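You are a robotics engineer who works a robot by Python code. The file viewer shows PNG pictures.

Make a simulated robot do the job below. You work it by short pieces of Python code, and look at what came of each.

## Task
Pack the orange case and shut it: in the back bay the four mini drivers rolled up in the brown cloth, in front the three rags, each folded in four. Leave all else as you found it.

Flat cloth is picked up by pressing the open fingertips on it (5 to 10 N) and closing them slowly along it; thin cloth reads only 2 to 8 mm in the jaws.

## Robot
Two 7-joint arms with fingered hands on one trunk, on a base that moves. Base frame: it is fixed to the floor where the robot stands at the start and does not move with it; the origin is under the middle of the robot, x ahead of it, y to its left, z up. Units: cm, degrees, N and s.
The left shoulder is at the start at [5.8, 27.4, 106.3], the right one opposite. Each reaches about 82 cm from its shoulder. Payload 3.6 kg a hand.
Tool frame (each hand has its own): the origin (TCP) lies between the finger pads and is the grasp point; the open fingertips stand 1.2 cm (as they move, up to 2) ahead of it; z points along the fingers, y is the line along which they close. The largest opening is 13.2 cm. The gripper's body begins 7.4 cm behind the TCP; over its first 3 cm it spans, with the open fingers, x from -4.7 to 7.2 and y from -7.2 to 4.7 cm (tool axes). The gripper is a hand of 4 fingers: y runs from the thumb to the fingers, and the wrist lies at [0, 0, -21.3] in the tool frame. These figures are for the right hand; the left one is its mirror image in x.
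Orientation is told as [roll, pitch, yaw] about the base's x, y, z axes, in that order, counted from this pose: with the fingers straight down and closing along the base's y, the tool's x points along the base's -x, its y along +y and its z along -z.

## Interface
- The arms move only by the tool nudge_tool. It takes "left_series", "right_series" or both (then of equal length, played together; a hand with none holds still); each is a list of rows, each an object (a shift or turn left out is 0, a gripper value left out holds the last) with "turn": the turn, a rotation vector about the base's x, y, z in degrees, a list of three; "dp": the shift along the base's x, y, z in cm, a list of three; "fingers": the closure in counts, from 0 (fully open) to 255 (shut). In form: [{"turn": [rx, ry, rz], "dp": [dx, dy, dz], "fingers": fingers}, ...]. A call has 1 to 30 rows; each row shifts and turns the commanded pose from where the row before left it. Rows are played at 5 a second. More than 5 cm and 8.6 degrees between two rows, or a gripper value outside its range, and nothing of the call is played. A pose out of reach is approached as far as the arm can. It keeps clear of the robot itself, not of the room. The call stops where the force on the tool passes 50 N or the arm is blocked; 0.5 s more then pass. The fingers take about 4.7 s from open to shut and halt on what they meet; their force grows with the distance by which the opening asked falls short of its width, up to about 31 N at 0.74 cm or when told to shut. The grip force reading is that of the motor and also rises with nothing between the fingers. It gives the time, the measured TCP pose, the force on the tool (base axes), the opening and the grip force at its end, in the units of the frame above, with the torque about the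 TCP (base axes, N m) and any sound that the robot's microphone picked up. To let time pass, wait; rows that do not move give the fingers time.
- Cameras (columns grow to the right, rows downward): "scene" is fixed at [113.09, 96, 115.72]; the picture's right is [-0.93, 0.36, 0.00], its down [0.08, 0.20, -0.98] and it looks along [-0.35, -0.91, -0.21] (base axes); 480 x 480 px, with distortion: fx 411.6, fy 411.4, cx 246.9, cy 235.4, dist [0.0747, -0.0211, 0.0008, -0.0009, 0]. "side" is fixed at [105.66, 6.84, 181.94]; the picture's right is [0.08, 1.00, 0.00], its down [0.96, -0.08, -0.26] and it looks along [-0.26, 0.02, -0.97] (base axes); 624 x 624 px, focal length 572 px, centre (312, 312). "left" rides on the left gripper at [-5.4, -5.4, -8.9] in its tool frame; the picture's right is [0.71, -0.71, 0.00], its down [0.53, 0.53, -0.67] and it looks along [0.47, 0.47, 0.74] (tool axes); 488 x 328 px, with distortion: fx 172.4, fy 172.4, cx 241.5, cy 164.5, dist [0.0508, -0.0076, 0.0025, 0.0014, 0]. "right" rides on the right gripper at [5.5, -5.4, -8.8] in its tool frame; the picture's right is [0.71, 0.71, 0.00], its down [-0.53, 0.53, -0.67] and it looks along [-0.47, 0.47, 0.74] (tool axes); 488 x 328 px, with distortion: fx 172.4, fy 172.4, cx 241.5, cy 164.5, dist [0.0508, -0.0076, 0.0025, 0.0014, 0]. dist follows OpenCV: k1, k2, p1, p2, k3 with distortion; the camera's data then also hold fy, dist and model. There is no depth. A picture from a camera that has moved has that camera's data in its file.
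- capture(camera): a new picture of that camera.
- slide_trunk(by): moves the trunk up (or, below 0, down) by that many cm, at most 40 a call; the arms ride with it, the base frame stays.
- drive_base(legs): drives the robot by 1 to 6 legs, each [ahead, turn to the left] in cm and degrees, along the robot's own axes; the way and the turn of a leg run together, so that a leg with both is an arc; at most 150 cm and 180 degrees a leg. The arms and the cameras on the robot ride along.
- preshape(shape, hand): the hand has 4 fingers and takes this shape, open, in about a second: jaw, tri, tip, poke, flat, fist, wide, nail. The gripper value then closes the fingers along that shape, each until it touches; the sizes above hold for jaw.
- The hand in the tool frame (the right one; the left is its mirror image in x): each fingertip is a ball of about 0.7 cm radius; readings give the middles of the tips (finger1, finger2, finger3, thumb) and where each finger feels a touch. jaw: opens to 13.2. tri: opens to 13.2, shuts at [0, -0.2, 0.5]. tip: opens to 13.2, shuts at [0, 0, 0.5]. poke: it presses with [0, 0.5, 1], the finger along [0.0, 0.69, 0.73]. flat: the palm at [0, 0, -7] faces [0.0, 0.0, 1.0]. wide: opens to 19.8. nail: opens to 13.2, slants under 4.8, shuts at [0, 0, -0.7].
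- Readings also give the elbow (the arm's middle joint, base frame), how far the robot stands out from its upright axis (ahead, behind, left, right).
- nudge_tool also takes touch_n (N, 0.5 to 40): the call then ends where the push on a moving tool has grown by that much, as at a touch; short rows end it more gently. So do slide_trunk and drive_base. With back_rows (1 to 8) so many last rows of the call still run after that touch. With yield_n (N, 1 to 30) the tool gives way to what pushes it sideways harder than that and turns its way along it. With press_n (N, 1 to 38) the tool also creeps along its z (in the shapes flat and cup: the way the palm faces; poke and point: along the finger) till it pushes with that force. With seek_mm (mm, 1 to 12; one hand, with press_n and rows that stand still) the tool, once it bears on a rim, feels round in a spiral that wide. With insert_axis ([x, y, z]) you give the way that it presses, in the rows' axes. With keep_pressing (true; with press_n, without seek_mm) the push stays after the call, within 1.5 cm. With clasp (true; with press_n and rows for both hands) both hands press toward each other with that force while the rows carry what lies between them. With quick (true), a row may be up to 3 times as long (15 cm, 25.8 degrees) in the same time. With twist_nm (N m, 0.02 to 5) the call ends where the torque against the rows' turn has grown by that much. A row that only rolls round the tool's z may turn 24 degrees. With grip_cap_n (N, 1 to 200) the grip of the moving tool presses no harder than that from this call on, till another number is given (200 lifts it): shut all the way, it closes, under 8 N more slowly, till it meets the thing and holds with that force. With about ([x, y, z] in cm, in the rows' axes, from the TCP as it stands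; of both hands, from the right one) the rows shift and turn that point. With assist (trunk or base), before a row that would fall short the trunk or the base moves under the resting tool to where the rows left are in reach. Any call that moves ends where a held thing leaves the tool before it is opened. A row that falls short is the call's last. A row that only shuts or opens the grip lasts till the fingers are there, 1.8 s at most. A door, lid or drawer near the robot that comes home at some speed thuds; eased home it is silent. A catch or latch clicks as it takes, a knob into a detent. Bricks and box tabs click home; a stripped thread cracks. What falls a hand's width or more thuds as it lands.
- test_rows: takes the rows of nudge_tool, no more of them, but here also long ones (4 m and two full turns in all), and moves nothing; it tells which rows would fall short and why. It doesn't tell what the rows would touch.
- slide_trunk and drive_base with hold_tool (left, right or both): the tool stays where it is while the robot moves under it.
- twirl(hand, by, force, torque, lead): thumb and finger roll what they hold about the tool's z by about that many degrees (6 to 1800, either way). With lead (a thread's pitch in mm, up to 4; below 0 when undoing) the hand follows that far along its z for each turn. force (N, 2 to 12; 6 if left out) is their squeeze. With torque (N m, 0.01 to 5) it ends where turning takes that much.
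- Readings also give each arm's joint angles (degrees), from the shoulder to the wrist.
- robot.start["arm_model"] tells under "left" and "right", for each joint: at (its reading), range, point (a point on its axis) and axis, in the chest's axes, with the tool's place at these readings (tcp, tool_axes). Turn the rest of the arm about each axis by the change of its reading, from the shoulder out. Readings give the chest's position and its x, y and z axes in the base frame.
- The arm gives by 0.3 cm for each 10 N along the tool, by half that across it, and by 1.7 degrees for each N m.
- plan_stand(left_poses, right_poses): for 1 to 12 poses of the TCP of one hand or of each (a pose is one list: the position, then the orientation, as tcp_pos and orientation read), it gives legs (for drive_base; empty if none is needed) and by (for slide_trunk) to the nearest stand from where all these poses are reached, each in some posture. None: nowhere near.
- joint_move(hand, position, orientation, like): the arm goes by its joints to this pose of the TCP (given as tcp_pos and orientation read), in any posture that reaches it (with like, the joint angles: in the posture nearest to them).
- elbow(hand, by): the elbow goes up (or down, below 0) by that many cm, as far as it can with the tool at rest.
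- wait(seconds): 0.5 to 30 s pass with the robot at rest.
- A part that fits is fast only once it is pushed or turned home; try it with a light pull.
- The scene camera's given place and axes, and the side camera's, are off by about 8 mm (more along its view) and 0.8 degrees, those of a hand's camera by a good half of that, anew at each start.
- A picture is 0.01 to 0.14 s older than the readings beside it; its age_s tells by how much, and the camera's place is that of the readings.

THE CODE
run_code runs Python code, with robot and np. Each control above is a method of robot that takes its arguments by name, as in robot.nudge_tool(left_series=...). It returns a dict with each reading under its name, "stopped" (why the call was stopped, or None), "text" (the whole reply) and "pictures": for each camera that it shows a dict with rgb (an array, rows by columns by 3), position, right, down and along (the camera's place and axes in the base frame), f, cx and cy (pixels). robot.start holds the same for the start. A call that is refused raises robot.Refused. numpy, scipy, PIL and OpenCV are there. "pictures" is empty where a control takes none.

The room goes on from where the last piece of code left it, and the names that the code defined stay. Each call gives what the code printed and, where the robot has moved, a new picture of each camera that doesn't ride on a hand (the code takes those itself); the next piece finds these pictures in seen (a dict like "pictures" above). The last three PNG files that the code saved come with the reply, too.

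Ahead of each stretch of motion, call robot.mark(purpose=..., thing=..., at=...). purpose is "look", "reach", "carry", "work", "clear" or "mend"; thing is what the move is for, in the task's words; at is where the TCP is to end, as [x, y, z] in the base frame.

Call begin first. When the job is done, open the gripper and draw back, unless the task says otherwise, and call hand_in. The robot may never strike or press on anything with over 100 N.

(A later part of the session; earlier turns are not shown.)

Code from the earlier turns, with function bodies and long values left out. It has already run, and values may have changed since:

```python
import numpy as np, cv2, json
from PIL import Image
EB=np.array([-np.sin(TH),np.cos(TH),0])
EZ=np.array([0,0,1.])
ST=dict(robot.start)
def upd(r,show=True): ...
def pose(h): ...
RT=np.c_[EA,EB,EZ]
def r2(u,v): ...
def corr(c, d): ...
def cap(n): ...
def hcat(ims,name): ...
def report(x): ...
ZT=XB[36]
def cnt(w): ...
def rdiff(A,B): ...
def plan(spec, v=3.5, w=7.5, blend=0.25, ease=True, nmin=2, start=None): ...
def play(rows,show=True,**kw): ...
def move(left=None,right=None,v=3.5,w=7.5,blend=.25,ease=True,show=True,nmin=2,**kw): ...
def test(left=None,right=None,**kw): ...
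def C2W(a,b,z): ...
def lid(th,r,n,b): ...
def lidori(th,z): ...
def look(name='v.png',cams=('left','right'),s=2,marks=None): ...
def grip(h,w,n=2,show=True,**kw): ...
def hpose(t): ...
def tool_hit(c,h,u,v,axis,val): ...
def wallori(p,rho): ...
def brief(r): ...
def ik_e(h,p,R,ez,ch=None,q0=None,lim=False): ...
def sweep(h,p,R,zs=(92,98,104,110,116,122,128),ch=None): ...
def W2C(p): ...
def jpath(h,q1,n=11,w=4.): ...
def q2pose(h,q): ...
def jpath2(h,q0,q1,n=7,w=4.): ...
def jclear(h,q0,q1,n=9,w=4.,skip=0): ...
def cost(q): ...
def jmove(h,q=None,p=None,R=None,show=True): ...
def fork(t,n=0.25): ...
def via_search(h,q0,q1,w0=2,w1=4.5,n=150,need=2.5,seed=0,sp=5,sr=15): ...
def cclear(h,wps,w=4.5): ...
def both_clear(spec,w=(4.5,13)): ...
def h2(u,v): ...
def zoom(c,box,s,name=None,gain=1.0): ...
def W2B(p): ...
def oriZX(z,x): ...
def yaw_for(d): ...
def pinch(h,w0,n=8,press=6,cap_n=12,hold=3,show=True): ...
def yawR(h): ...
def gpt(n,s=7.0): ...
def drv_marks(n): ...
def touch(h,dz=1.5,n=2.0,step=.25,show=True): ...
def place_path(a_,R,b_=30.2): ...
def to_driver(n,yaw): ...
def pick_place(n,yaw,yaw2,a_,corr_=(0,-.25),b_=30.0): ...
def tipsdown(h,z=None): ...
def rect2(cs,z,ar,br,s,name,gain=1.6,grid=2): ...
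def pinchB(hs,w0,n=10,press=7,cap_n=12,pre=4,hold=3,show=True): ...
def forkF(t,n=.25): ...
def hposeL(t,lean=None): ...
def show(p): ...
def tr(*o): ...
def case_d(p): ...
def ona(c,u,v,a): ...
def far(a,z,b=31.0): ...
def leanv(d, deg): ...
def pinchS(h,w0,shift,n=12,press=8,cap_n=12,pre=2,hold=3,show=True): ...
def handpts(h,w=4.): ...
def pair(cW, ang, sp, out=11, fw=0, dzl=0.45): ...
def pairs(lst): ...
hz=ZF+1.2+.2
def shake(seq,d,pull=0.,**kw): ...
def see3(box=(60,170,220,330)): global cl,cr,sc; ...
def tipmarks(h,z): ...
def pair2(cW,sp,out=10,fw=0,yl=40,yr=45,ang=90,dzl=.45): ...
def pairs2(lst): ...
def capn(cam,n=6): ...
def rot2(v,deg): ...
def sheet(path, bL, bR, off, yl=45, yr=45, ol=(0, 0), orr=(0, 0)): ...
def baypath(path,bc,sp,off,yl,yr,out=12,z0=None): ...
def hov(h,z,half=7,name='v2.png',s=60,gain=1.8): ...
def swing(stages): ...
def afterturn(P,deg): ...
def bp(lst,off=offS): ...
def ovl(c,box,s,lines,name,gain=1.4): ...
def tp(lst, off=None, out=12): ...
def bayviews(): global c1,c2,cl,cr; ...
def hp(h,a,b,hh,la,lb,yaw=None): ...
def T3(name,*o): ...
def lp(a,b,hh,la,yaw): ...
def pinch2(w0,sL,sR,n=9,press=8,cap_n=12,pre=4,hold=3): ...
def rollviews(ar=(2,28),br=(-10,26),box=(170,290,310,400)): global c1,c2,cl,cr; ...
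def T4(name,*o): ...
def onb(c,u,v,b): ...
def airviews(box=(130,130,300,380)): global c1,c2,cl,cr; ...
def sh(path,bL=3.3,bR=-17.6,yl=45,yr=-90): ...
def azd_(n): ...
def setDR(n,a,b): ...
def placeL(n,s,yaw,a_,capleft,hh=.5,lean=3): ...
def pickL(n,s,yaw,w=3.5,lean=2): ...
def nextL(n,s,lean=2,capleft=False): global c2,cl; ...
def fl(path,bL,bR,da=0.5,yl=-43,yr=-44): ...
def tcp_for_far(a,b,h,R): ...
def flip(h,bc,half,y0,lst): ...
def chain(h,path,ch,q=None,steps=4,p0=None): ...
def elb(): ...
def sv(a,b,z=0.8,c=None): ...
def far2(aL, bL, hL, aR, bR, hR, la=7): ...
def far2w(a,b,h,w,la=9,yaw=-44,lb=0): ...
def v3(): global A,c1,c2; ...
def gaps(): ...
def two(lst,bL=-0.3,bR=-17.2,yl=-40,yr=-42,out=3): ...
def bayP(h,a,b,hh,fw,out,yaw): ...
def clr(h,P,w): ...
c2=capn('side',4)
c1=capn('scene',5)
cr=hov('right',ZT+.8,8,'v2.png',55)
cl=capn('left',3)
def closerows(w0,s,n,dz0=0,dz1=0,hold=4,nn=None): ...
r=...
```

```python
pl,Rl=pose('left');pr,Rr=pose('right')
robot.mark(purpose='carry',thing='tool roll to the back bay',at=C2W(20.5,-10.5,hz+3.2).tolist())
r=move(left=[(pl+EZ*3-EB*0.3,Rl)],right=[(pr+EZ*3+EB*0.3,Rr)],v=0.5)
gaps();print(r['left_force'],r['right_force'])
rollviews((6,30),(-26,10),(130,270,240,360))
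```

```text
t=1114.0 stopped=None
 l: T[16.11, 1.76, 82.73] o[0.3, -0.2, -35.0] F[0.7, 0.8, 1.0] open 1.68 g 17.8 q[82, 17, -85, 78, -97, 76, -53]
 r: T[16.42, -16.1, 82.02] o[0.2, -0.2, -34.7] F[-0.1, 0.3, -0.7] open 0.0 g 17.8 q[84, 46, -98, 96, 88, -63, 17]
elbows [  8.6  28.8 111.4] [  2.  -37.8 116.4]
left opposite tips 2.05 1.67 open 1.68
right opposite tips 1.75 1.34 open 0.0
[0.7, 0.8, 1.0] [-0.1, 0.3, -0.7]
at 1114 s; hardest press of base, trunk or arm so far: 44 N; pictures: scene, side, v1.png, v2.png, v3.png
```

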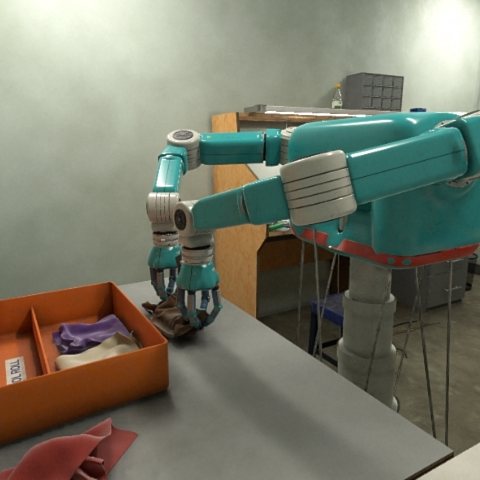

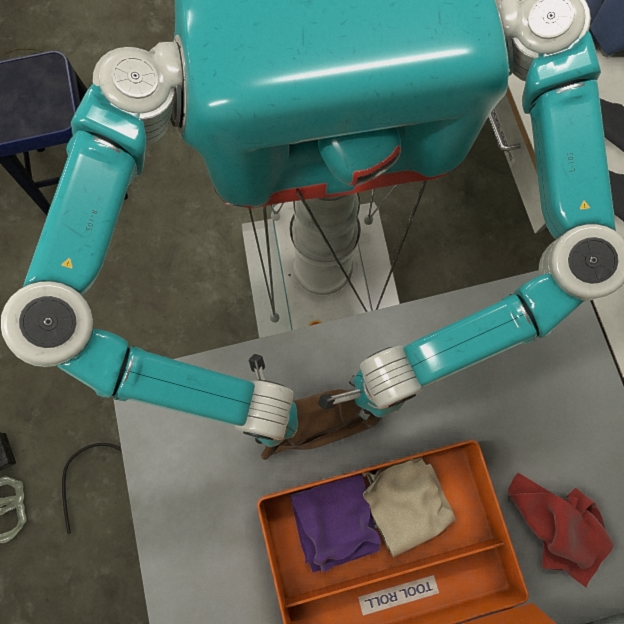

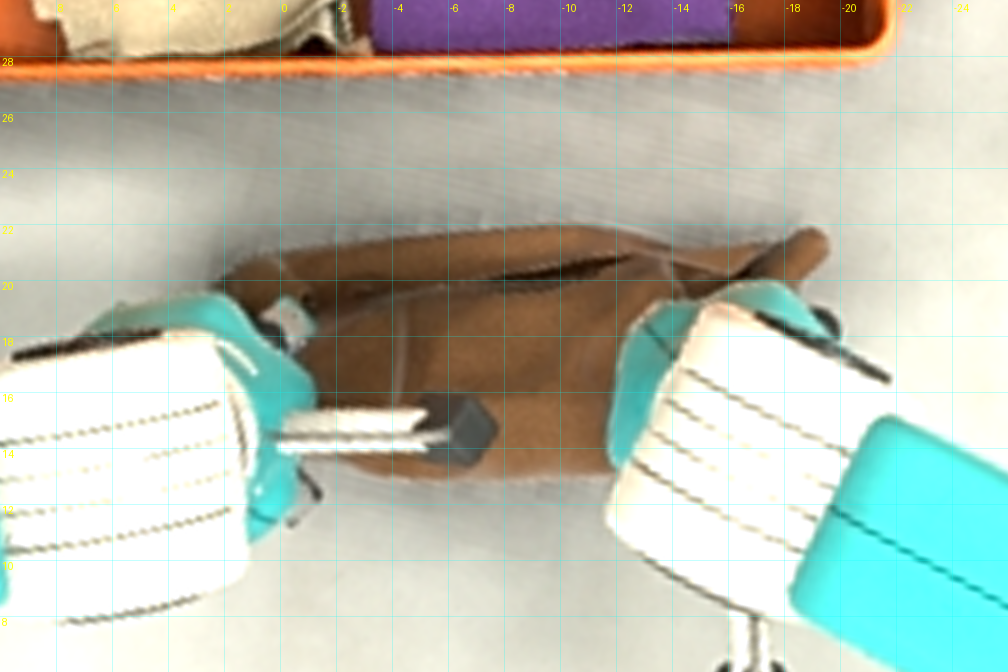

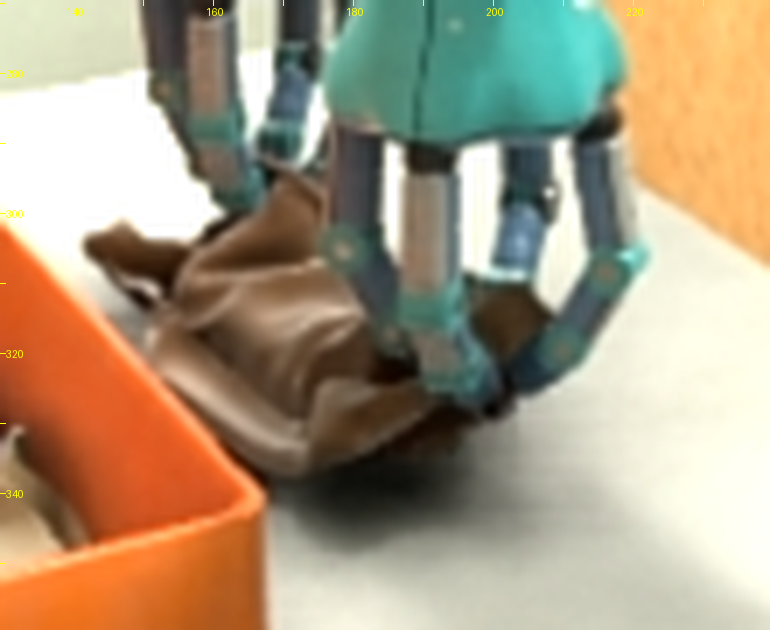

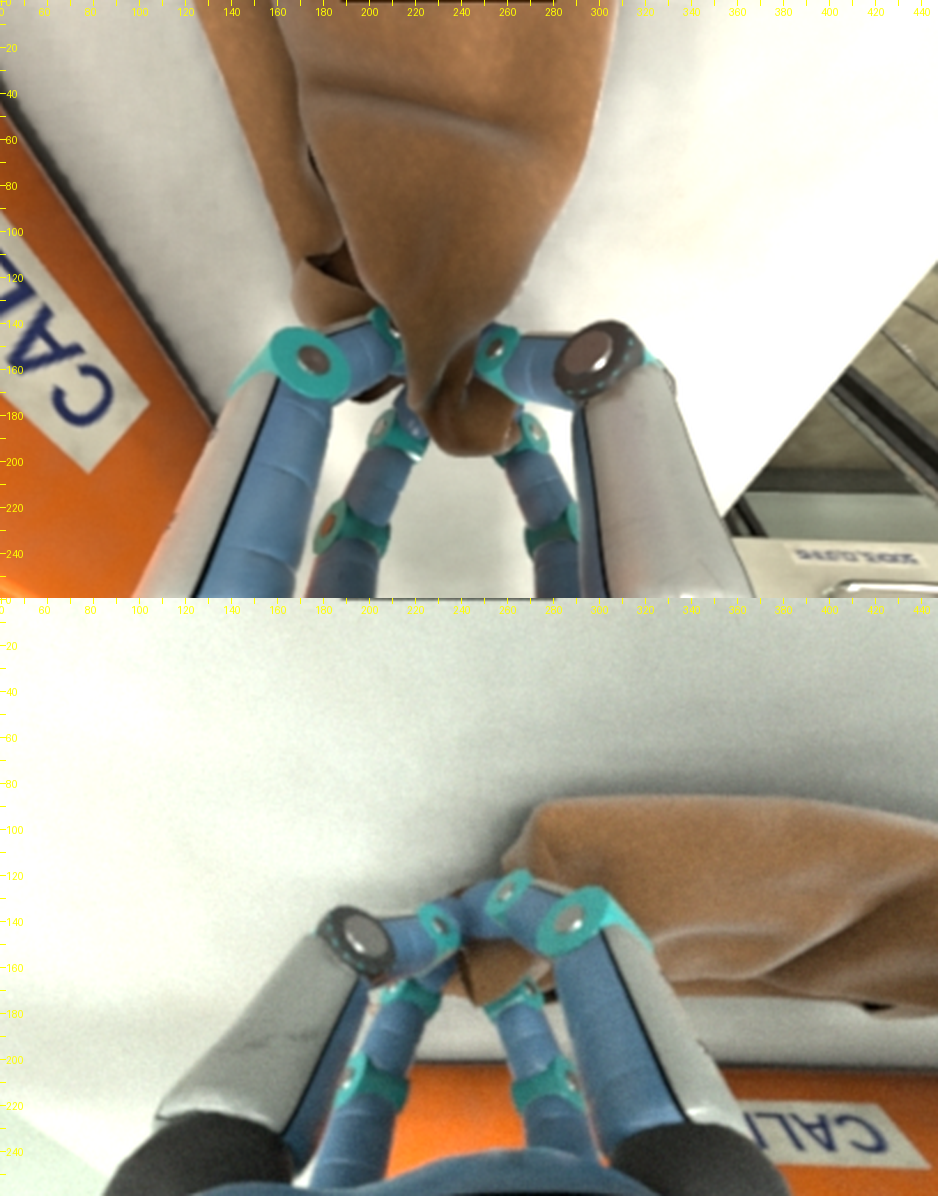

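```python
pl,Rl=pose('left');pr,Rr=pose('right')
r=move(left=[(pl+EZ*4.2,Rl)],right=[(pr+EZ*4.4,Rr)],v=0.7)
gaps();print(r['left_force'],r['right_force'])
rollviews((6,30),(-26,10),(130,255,240,355))
```

```text
t=1117.2 stopped=None
 l: T[16.13, 1.75, 87.0] o[0.3, -0.2, -35.0] F[0.3, 0.6, 1.2] open 1.68 g 17.7 q[86, 20, -82, 81, -93, 80, -52]
 r: T[16.49, -16.07, 86.38] o[0.2, -0.2, -34.8] F[-0.2, 0.3, -0.8] open 0.0 g 18.2 q[89, 49, -96, 99, 93, -66, 17]
elbows [  9.   29.3 113.7] [  1.6 -38.3 119.1]
left opposite tips 2.05 1.67 open 1.68
right opposite tips 1.75 1.34 open 0.0
[0.3, 0.6, 1.2] [-0.2, 0.3, -0.8]
at 1117 s; hardest press of base, trunk or arm so far: 44 N; pictures: scene, side, v1.png, v2.png, v3.png
```

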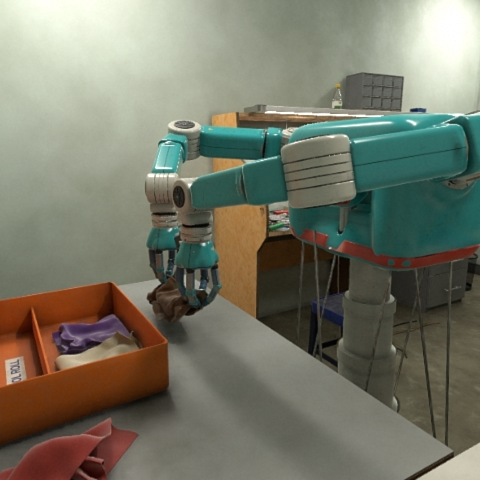

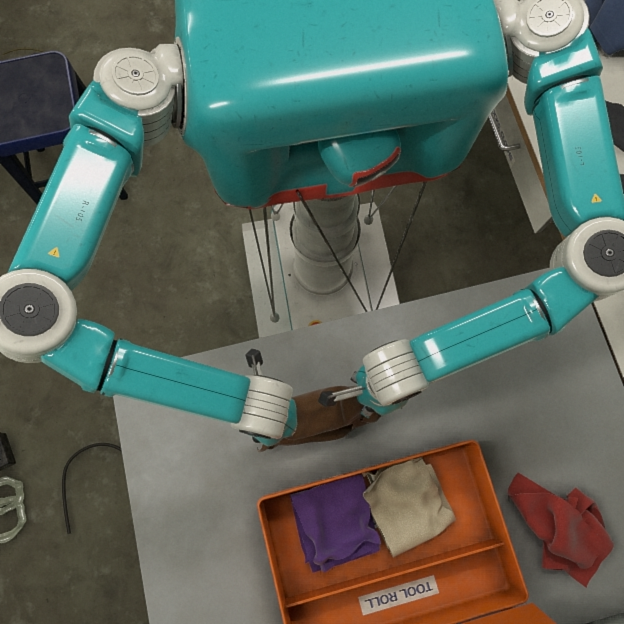

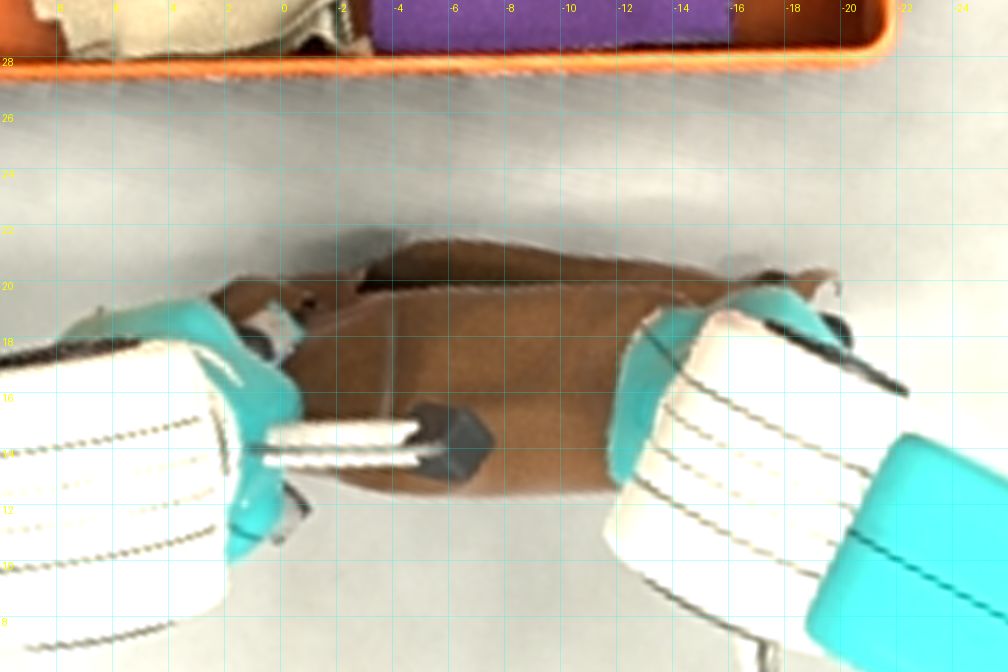

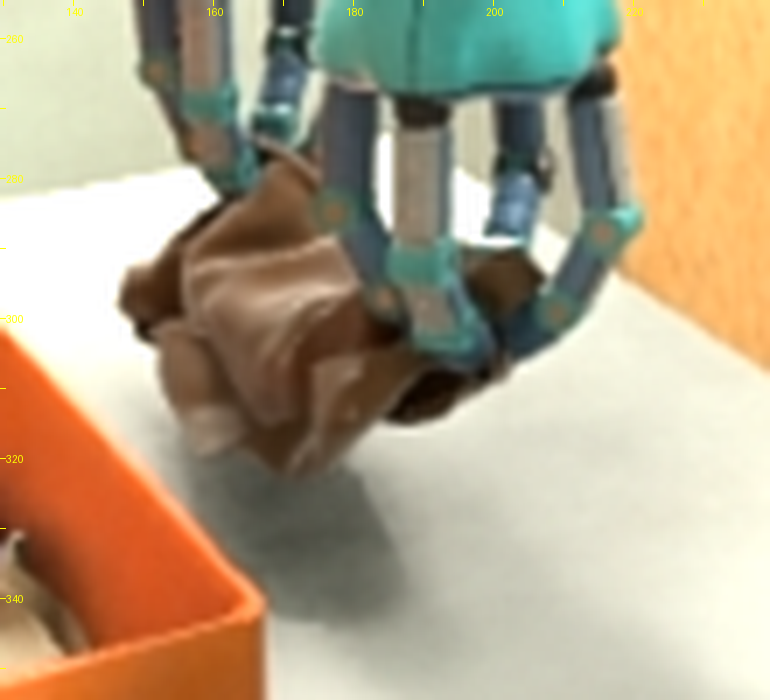

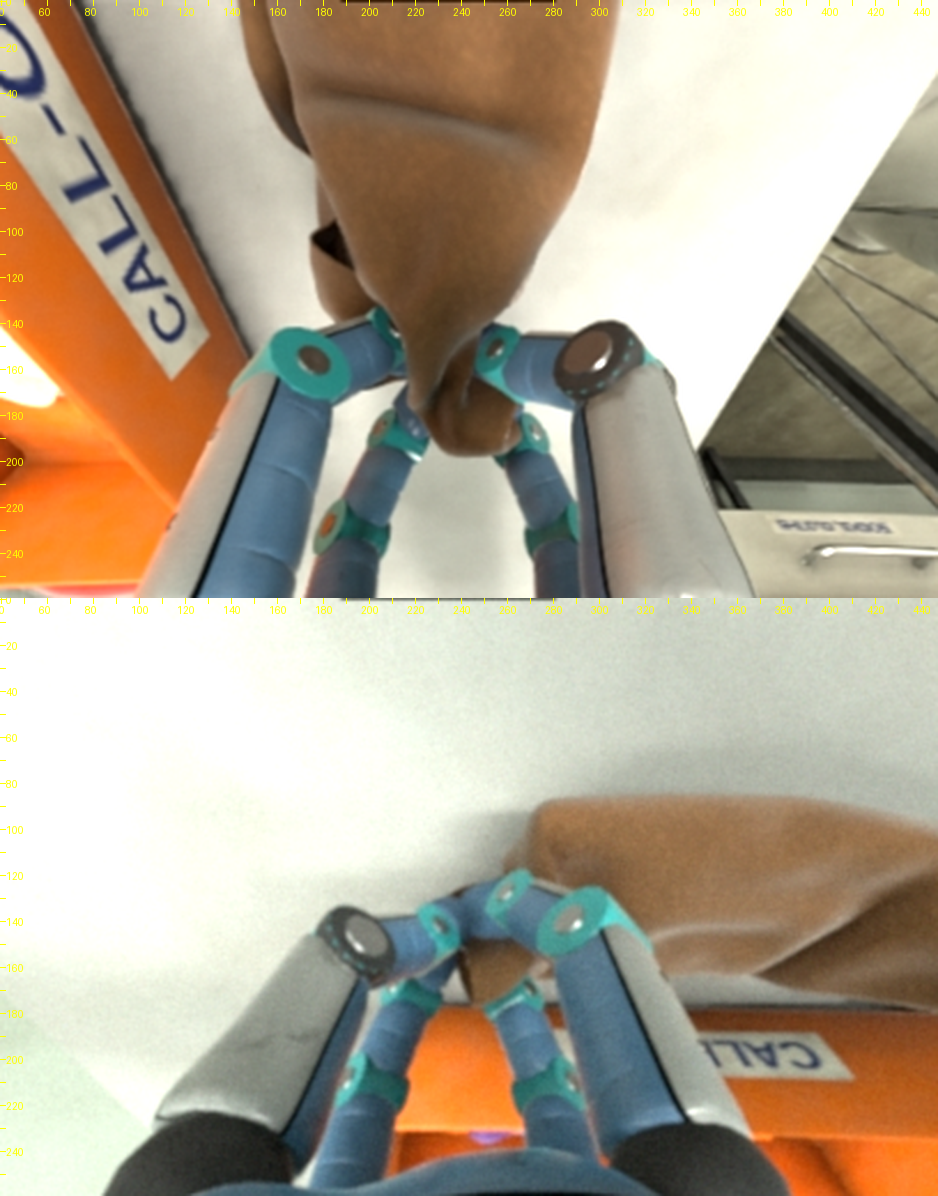

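```python
pl,Rl=pose('left');pr,Rr=pose('right')
r=move(left=[(pl+EZ*6.3+EB*1.0,Rl)],right=[(pr+EZ*6.5+EB*1.0,Rr)],v=1.0)
r=upd(robot.drive_base(legs=[[10.6,0]]))
print(r['robot x, y, heading']);gaps()
airviews((110,225,230,345))
```

```text
t=1119.5 stopped=None
 l: T[16.12, 2.77, 93.32] o[0.3, -0.2, -35.0] F[0.8, 0.7, 1.3] open 1.68 g 18.7 q[91, 24, -78, 85, -89, 85, -52]
 r: T[16.55, -15.06, 92.87] o[0.2, -0.2, -34.8] F[-0.2, 0.2, -0.7] open 0.0 g 18.2 q[94, 51, -92, 101, 98, -73, 17]
elbows [  9.2  30.8 117.3] [  1.  -38.3 122.3]
t=1121.5 stopped=None
 l: T[26.62, 1.99, 93.37] o[0.3, -0.2, -35.1] F[0.4, 0.2, 1.3] open 1.68 g 17.9 q[91, 24, -78, 85, -89, 85, -52]
 r: T[26.96, -15.85, 92.9] o[0.3, -0.2, -34.9] F[-0.1, 0.4, -0.6] open 0.0 g 18.0 q[94, 51, -92, 101, 98, -73, 17]
elbows [ 19.9  30.  117.3] [ 11.7 -39.2 122.3]
[60.87, 15.68, 5.3]
left opposite tips 2.05 1.67 open 1.68
right opposite tips 1.75 1.34 open 0.0
at 1122 s; hardest press of base, trunk or arm so far: 44 N; pictures: scene, side, v1.png, v3.png, v2.png
```

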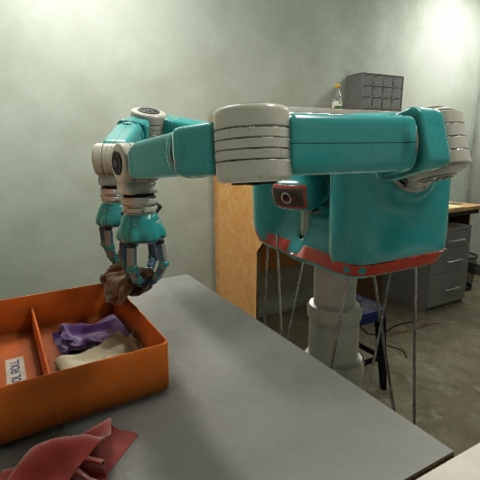

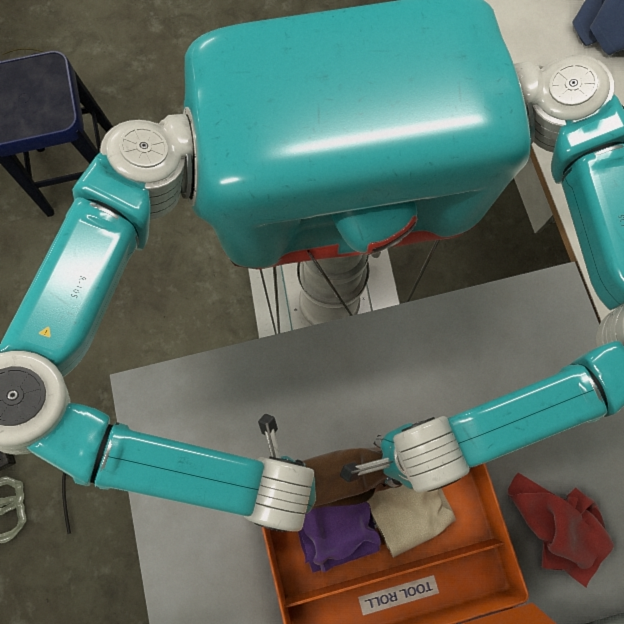

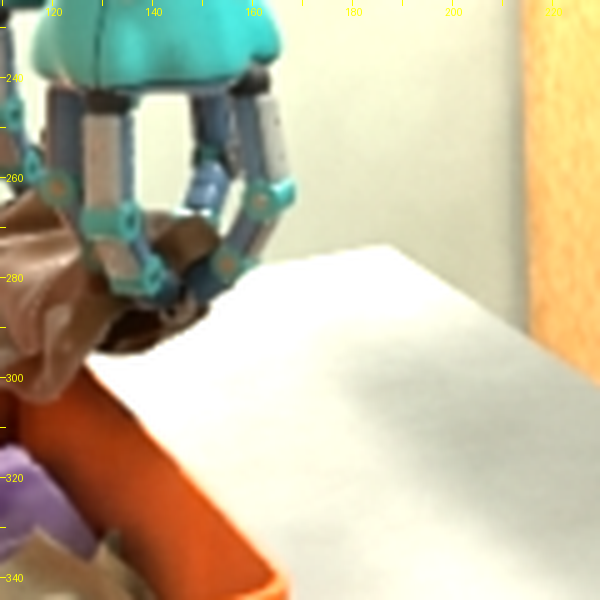

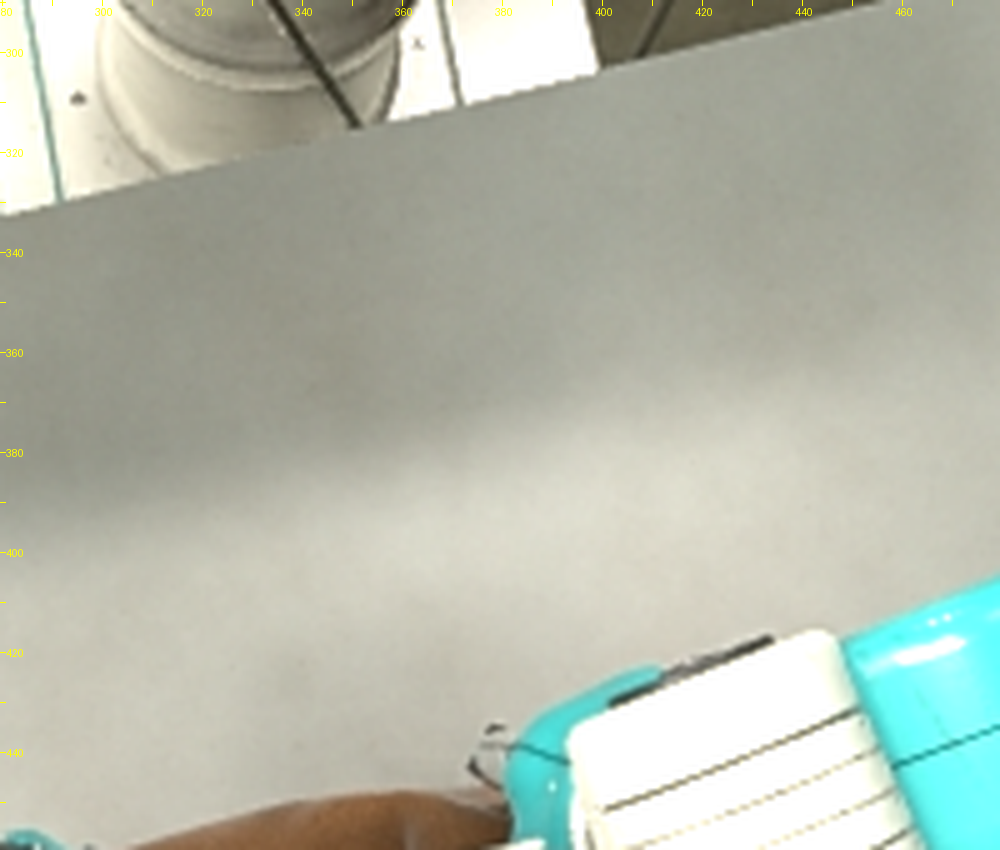

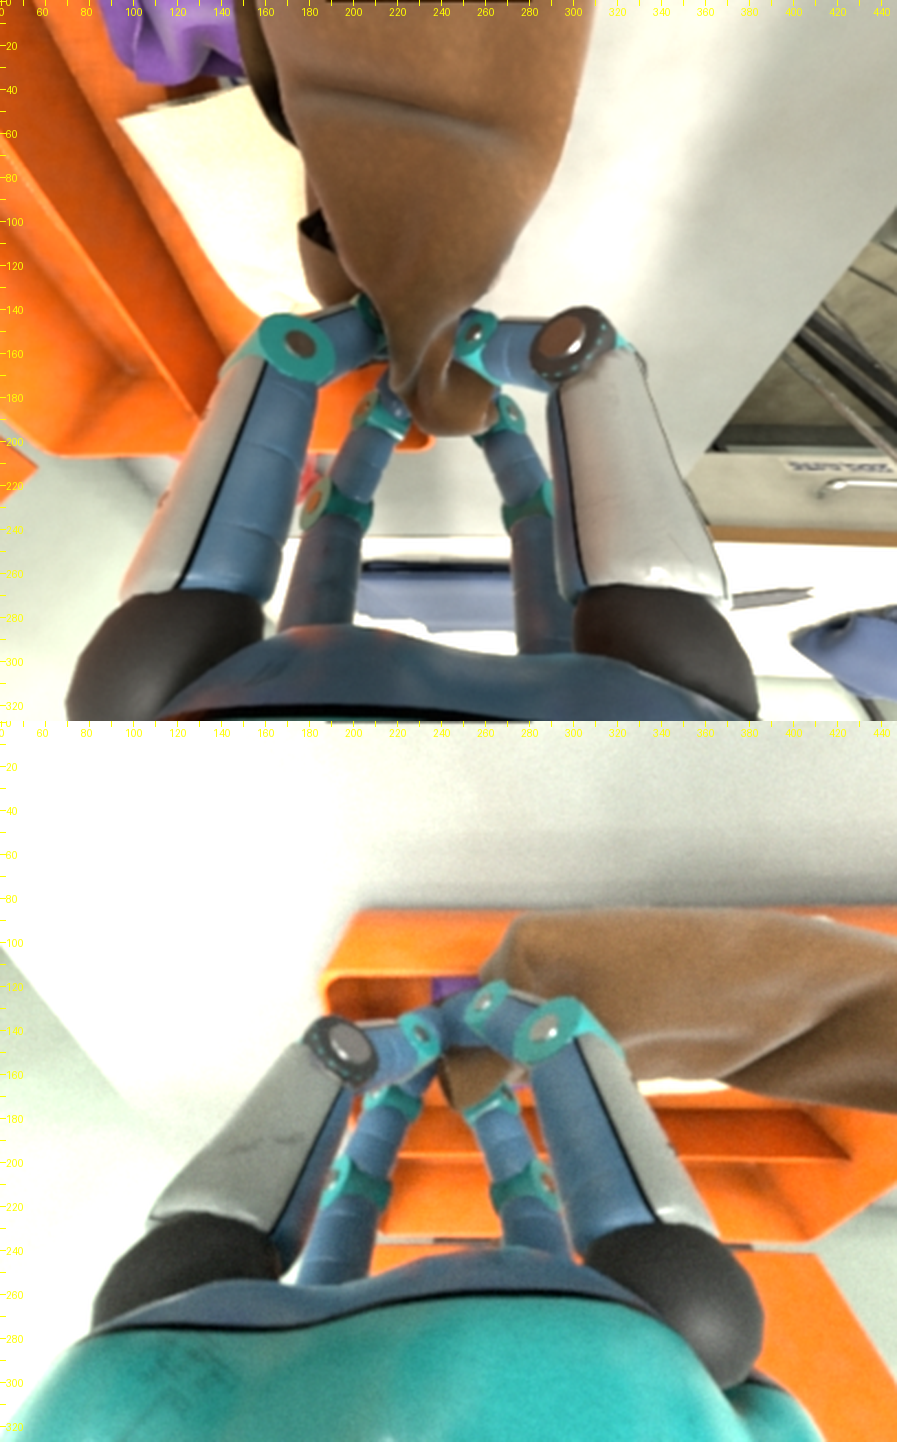

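```python
def rollP(lst,bc=-1.0,half=8.92,out=3):
    L=[bayP('left',a-0.1,bc+half,hh,fw,out,-44) for a,hh,fw in lst];R=[bayP('right',a+0.1,bc-half,hh,fw,out,-44) for a,hh,fw in lst];return L,R
La,Ra=rollP([(5,12.6,2)],bc=-3);Lb,Rb=rollP([(12,9.2,8),(17,8.6,13),(20.2,8.4,15)])
Lc,Rc=rollP([(20.4,5.5,15),(20.6,3.4,15)])
test(left=La+Lb+Lc,right=Ra+Rb+Rc);both_clear({'left':La+Lb+Lc,'right':Ra+Rb+Rc},(1.5,1))
print([clr('left',P,1.5) for P in La+Lb+Lc],[clr('right',P,1.0) for P in Ra+Rb+Rc])
```

```text
10 rows: left hand would fall short: row 10 (row 10: the arm is stretched; short by 0.6 cm and 0.0 degrees; the last pose is in reach with the trunk moved by -5.0 cm; with assist the robot looks for a place from which the rows are in reach)
left fingertips at the last pose, as now bent (base frame): [[126.2, 27.1, 83.3], [125.9, 28.2, 83.2], [124.6, 28.2, 82.9], [125.0, 26.7, 82.9]]
right fingertips at the last pose, as now bent (base frame): [[128.1, 10.6, 82.2], [129.4, 10.9, 82.5], [129.5, 9.7, 82.4], [128.7, 9.8, 82.3]]
min hands, caseL, caseR, tableL, tableR [3.2 1.  0.7 4.  3.6]
[(np.float64(5.9), 4), (np.float64(5.4), 0), (np.float64(3.6), 4), (np.float64(2.7), 0), (np.float64(2.0), 5), (np.float64(1.0), 2)] [(np.float64(5.8), 1), (np.float64(5.0), 5), (np.float64(3.2), 1), (np.float64(2.4), 5), (np.float64(1.9), 5), (np.float64(0.7), 7)]
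at 1122 s; hardest press of base, trunk or arm so far: 44 N; pictures: scene, side
```

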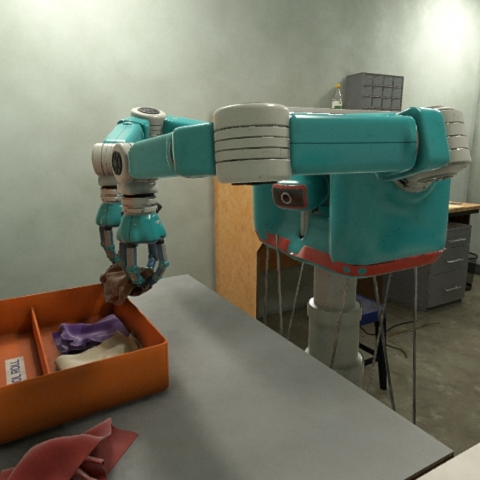

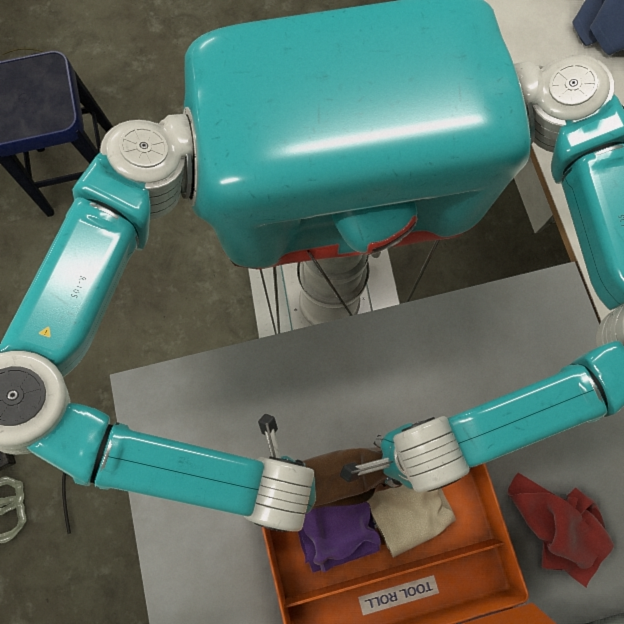

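```python
La,Ra=rollP([(5,12.6,3)],bc=-3,out=3);Lb,Rb=rollP([(12,9.2,10),(17,8.6,15),(20.2,8.4,18)],out=9)
Lc,Rc=rollP([(20.5,5.5,18),(20.8,3.4,18)],out=9)
t=test(left=La+Lb+Lc,right=Ra+Rb+Rc);both_clear({'left':La+Lb+Lc,'right':Ra+Rb+Rc},(1.5,1))
print([clr('left',P,1.5) for P in Lc],[clr('right',P,1.0) for P in Rc],clr('left',Lc[-1],4),clr('right',Rc[-1],4))
if 'every row is in reach' in t['text']:
    r=move(left=La+Lb,right=Ra+Rb,v=1.3,w=3,touch_n=None) if False else move(left=La+Lb,right=Ra+Rb,v=1.3,w=3)
    gaps()
    def bv():
        global c1,c2,cl,cr
        c2=capn('side',5);c1=capn('scene',5);cl=capn('left',3);cr=capn('right',3)
        zoom(c2,(265,480,535,624),4,'v1.png',1.6);zoom(c1,(0,270,130,410),7,'v2.png',1.7)
        A=zoom(cl,(40,0,448,260),2.3,None,1.7);B=zoom(cr,(40,0,488,260),2.1,None,1.6)
        M=Image.new('RGB',(max(A.width,B.width),A.height+B.height));M.paste(A,(0,0));M.paste(B,(0,A.height));M.save('v3.png')
    bv()
```

```text
10 rows: every row is in reach
left fingertips at the last pose, as now bent (base frame): [[126.4, 27.1, 83.4], [126.2, 28.3, 83.2], [124.9, 28.2, 82.8], [125.2, 26.7, 82.9]]
right fingertips at the last pose, as now bent (base frame): [[128.3, 10.8, 82.2], [129.6, 11.0, 82.6], [129.7, 9.8, 82.4], [128.9, 10.0, 82.3]]
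min hands, caseL, caseR, tableL, tableR [3.2 0.7 0.5 3.9 3.5]
[(np.float64(1.9), 0), (np.float64(0.7), 6)] [(np.float64(1.8), 5), (np.float64(0.5), 3)] (np.float64(0.5), 6) (np.float64(0.2), 3)
t=1126.8 stopped=None
 l: T[47.47, 5.51, 88.3] o[6.1, -19.3, -35.2] F[0.4, 0.6, 1.2] open 1.68 g 18.4 q[85, 18, -78, 46, -99, 63, -83]
 r: T[47.99, -12.27, 87.91] o[18.9, -6.8, -34.8] F[-0.1, 0.2, -0.8] open 0.0 g 18.8 q[85, 26, -85, 46, 95, -58, -14]
elbows [ 19.5  27.9 112.8] [ 15.9 -28.1 113.9]
left opposite tips 2.05 1.67 open 1.68
right opposite tips 1.59 1.31 open 0.0
at 1127 s; hardest press of base, trunk or arm so far: 44 N; pictures: scene, side, v1.png, v2.png, v3.png
```

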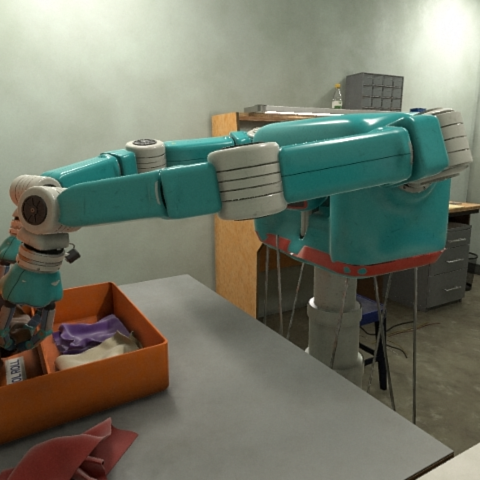

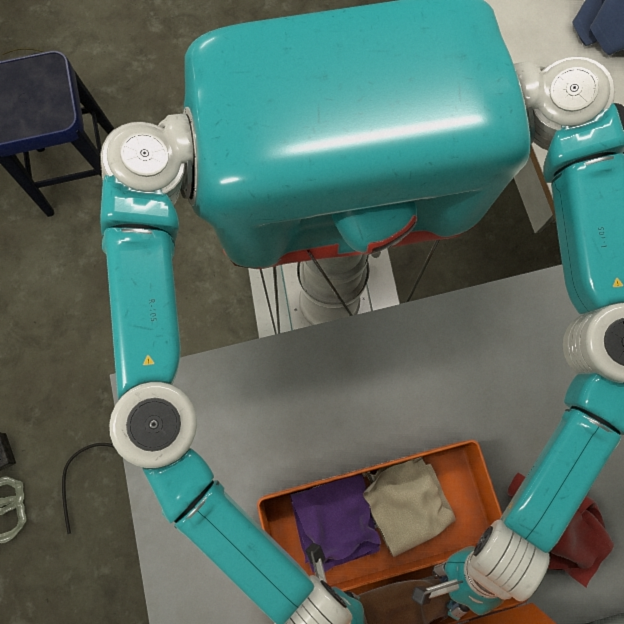

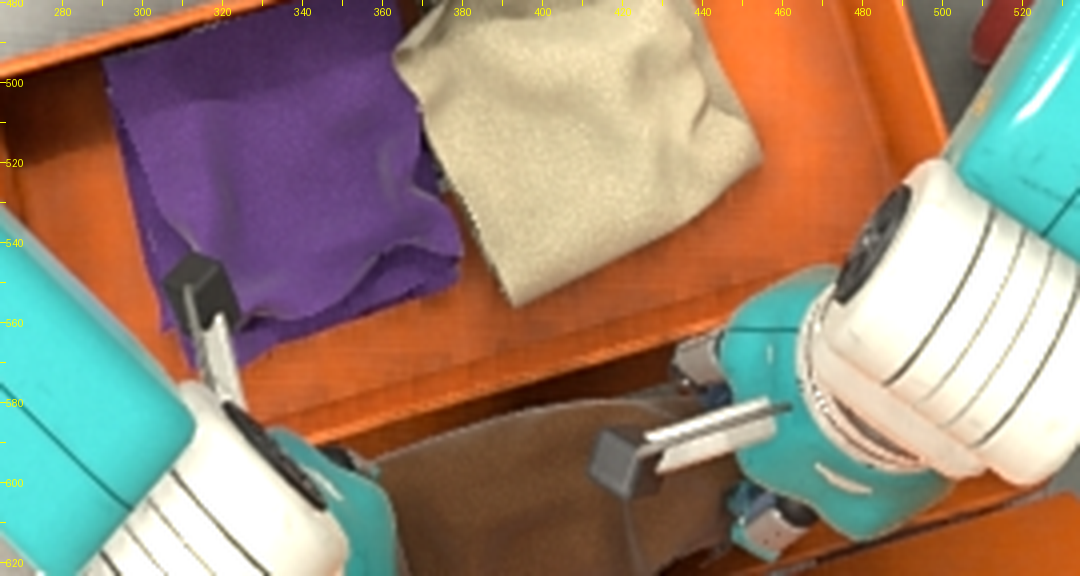

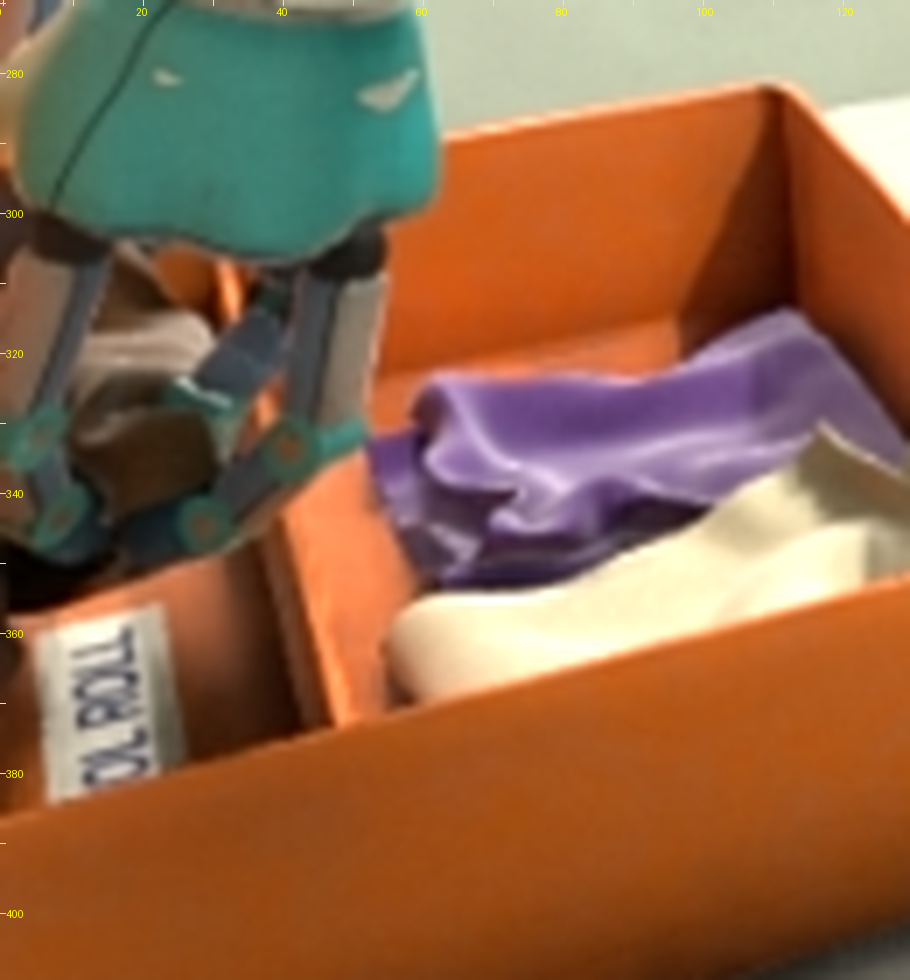

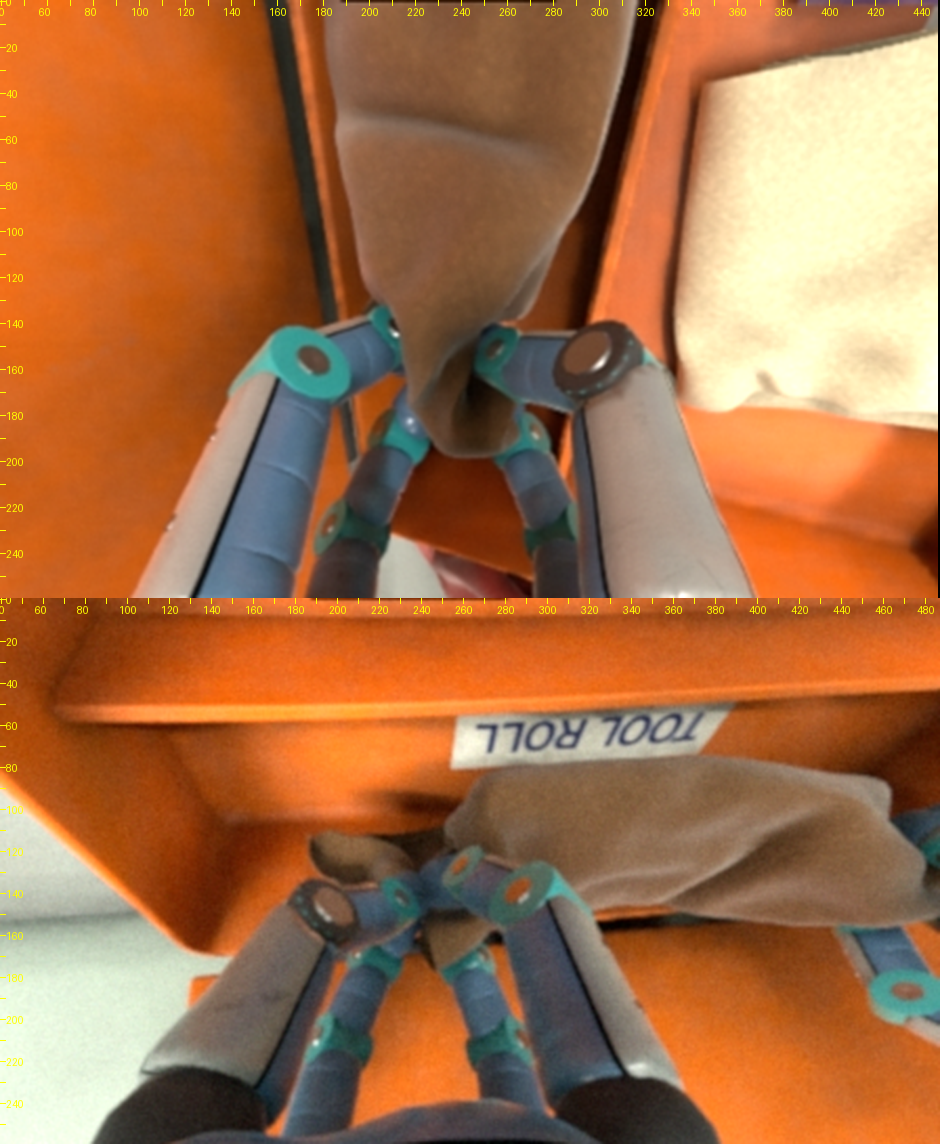

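```python
Lc,Rc=rollP([(20.35,5.5,18),(20.75,3.3,18)],out=9)
r=move(left=Lc,right=Rc,v=0.8,w=3,touch_n=7)
gaps();print(r['left_force'],r['right_force']);bv()
```

```text
t=1129.8 stopped=None
 l: T[48.04, 5.57, 83.41] o[6.0, -19.0, -34.8] F[2.7, 0.9, 4.9] open 1.54 g 17.8 q[81, 12, -79, 34, -99, 58, -89]
 r: T[48.47, -12.32, 82.84] o[18.9, -6.8, -35.3] F[-0.1, 0.2, -0.7] open 0.0 g 18.1 q[80, 20, -84, 35, 94, -55, -20]
  left_touch: [None, None, [4.32, -0.43, -2.57], None]
elbows [ 18.5  25.4 109.9] [ 15.7 -25.5 110.4]
left opposite tips 1.98 1.67 open 1.54
right opposite tips 1.59 1.31 open 0.0
[2.7, 0.9, 4.9] [-0.1, 0.2, -0.7]
at 1130 s; hardest press of base, trunk or arm so far: 44 N; pictures: scene, side, v1.png, v2.png, v3.png
```

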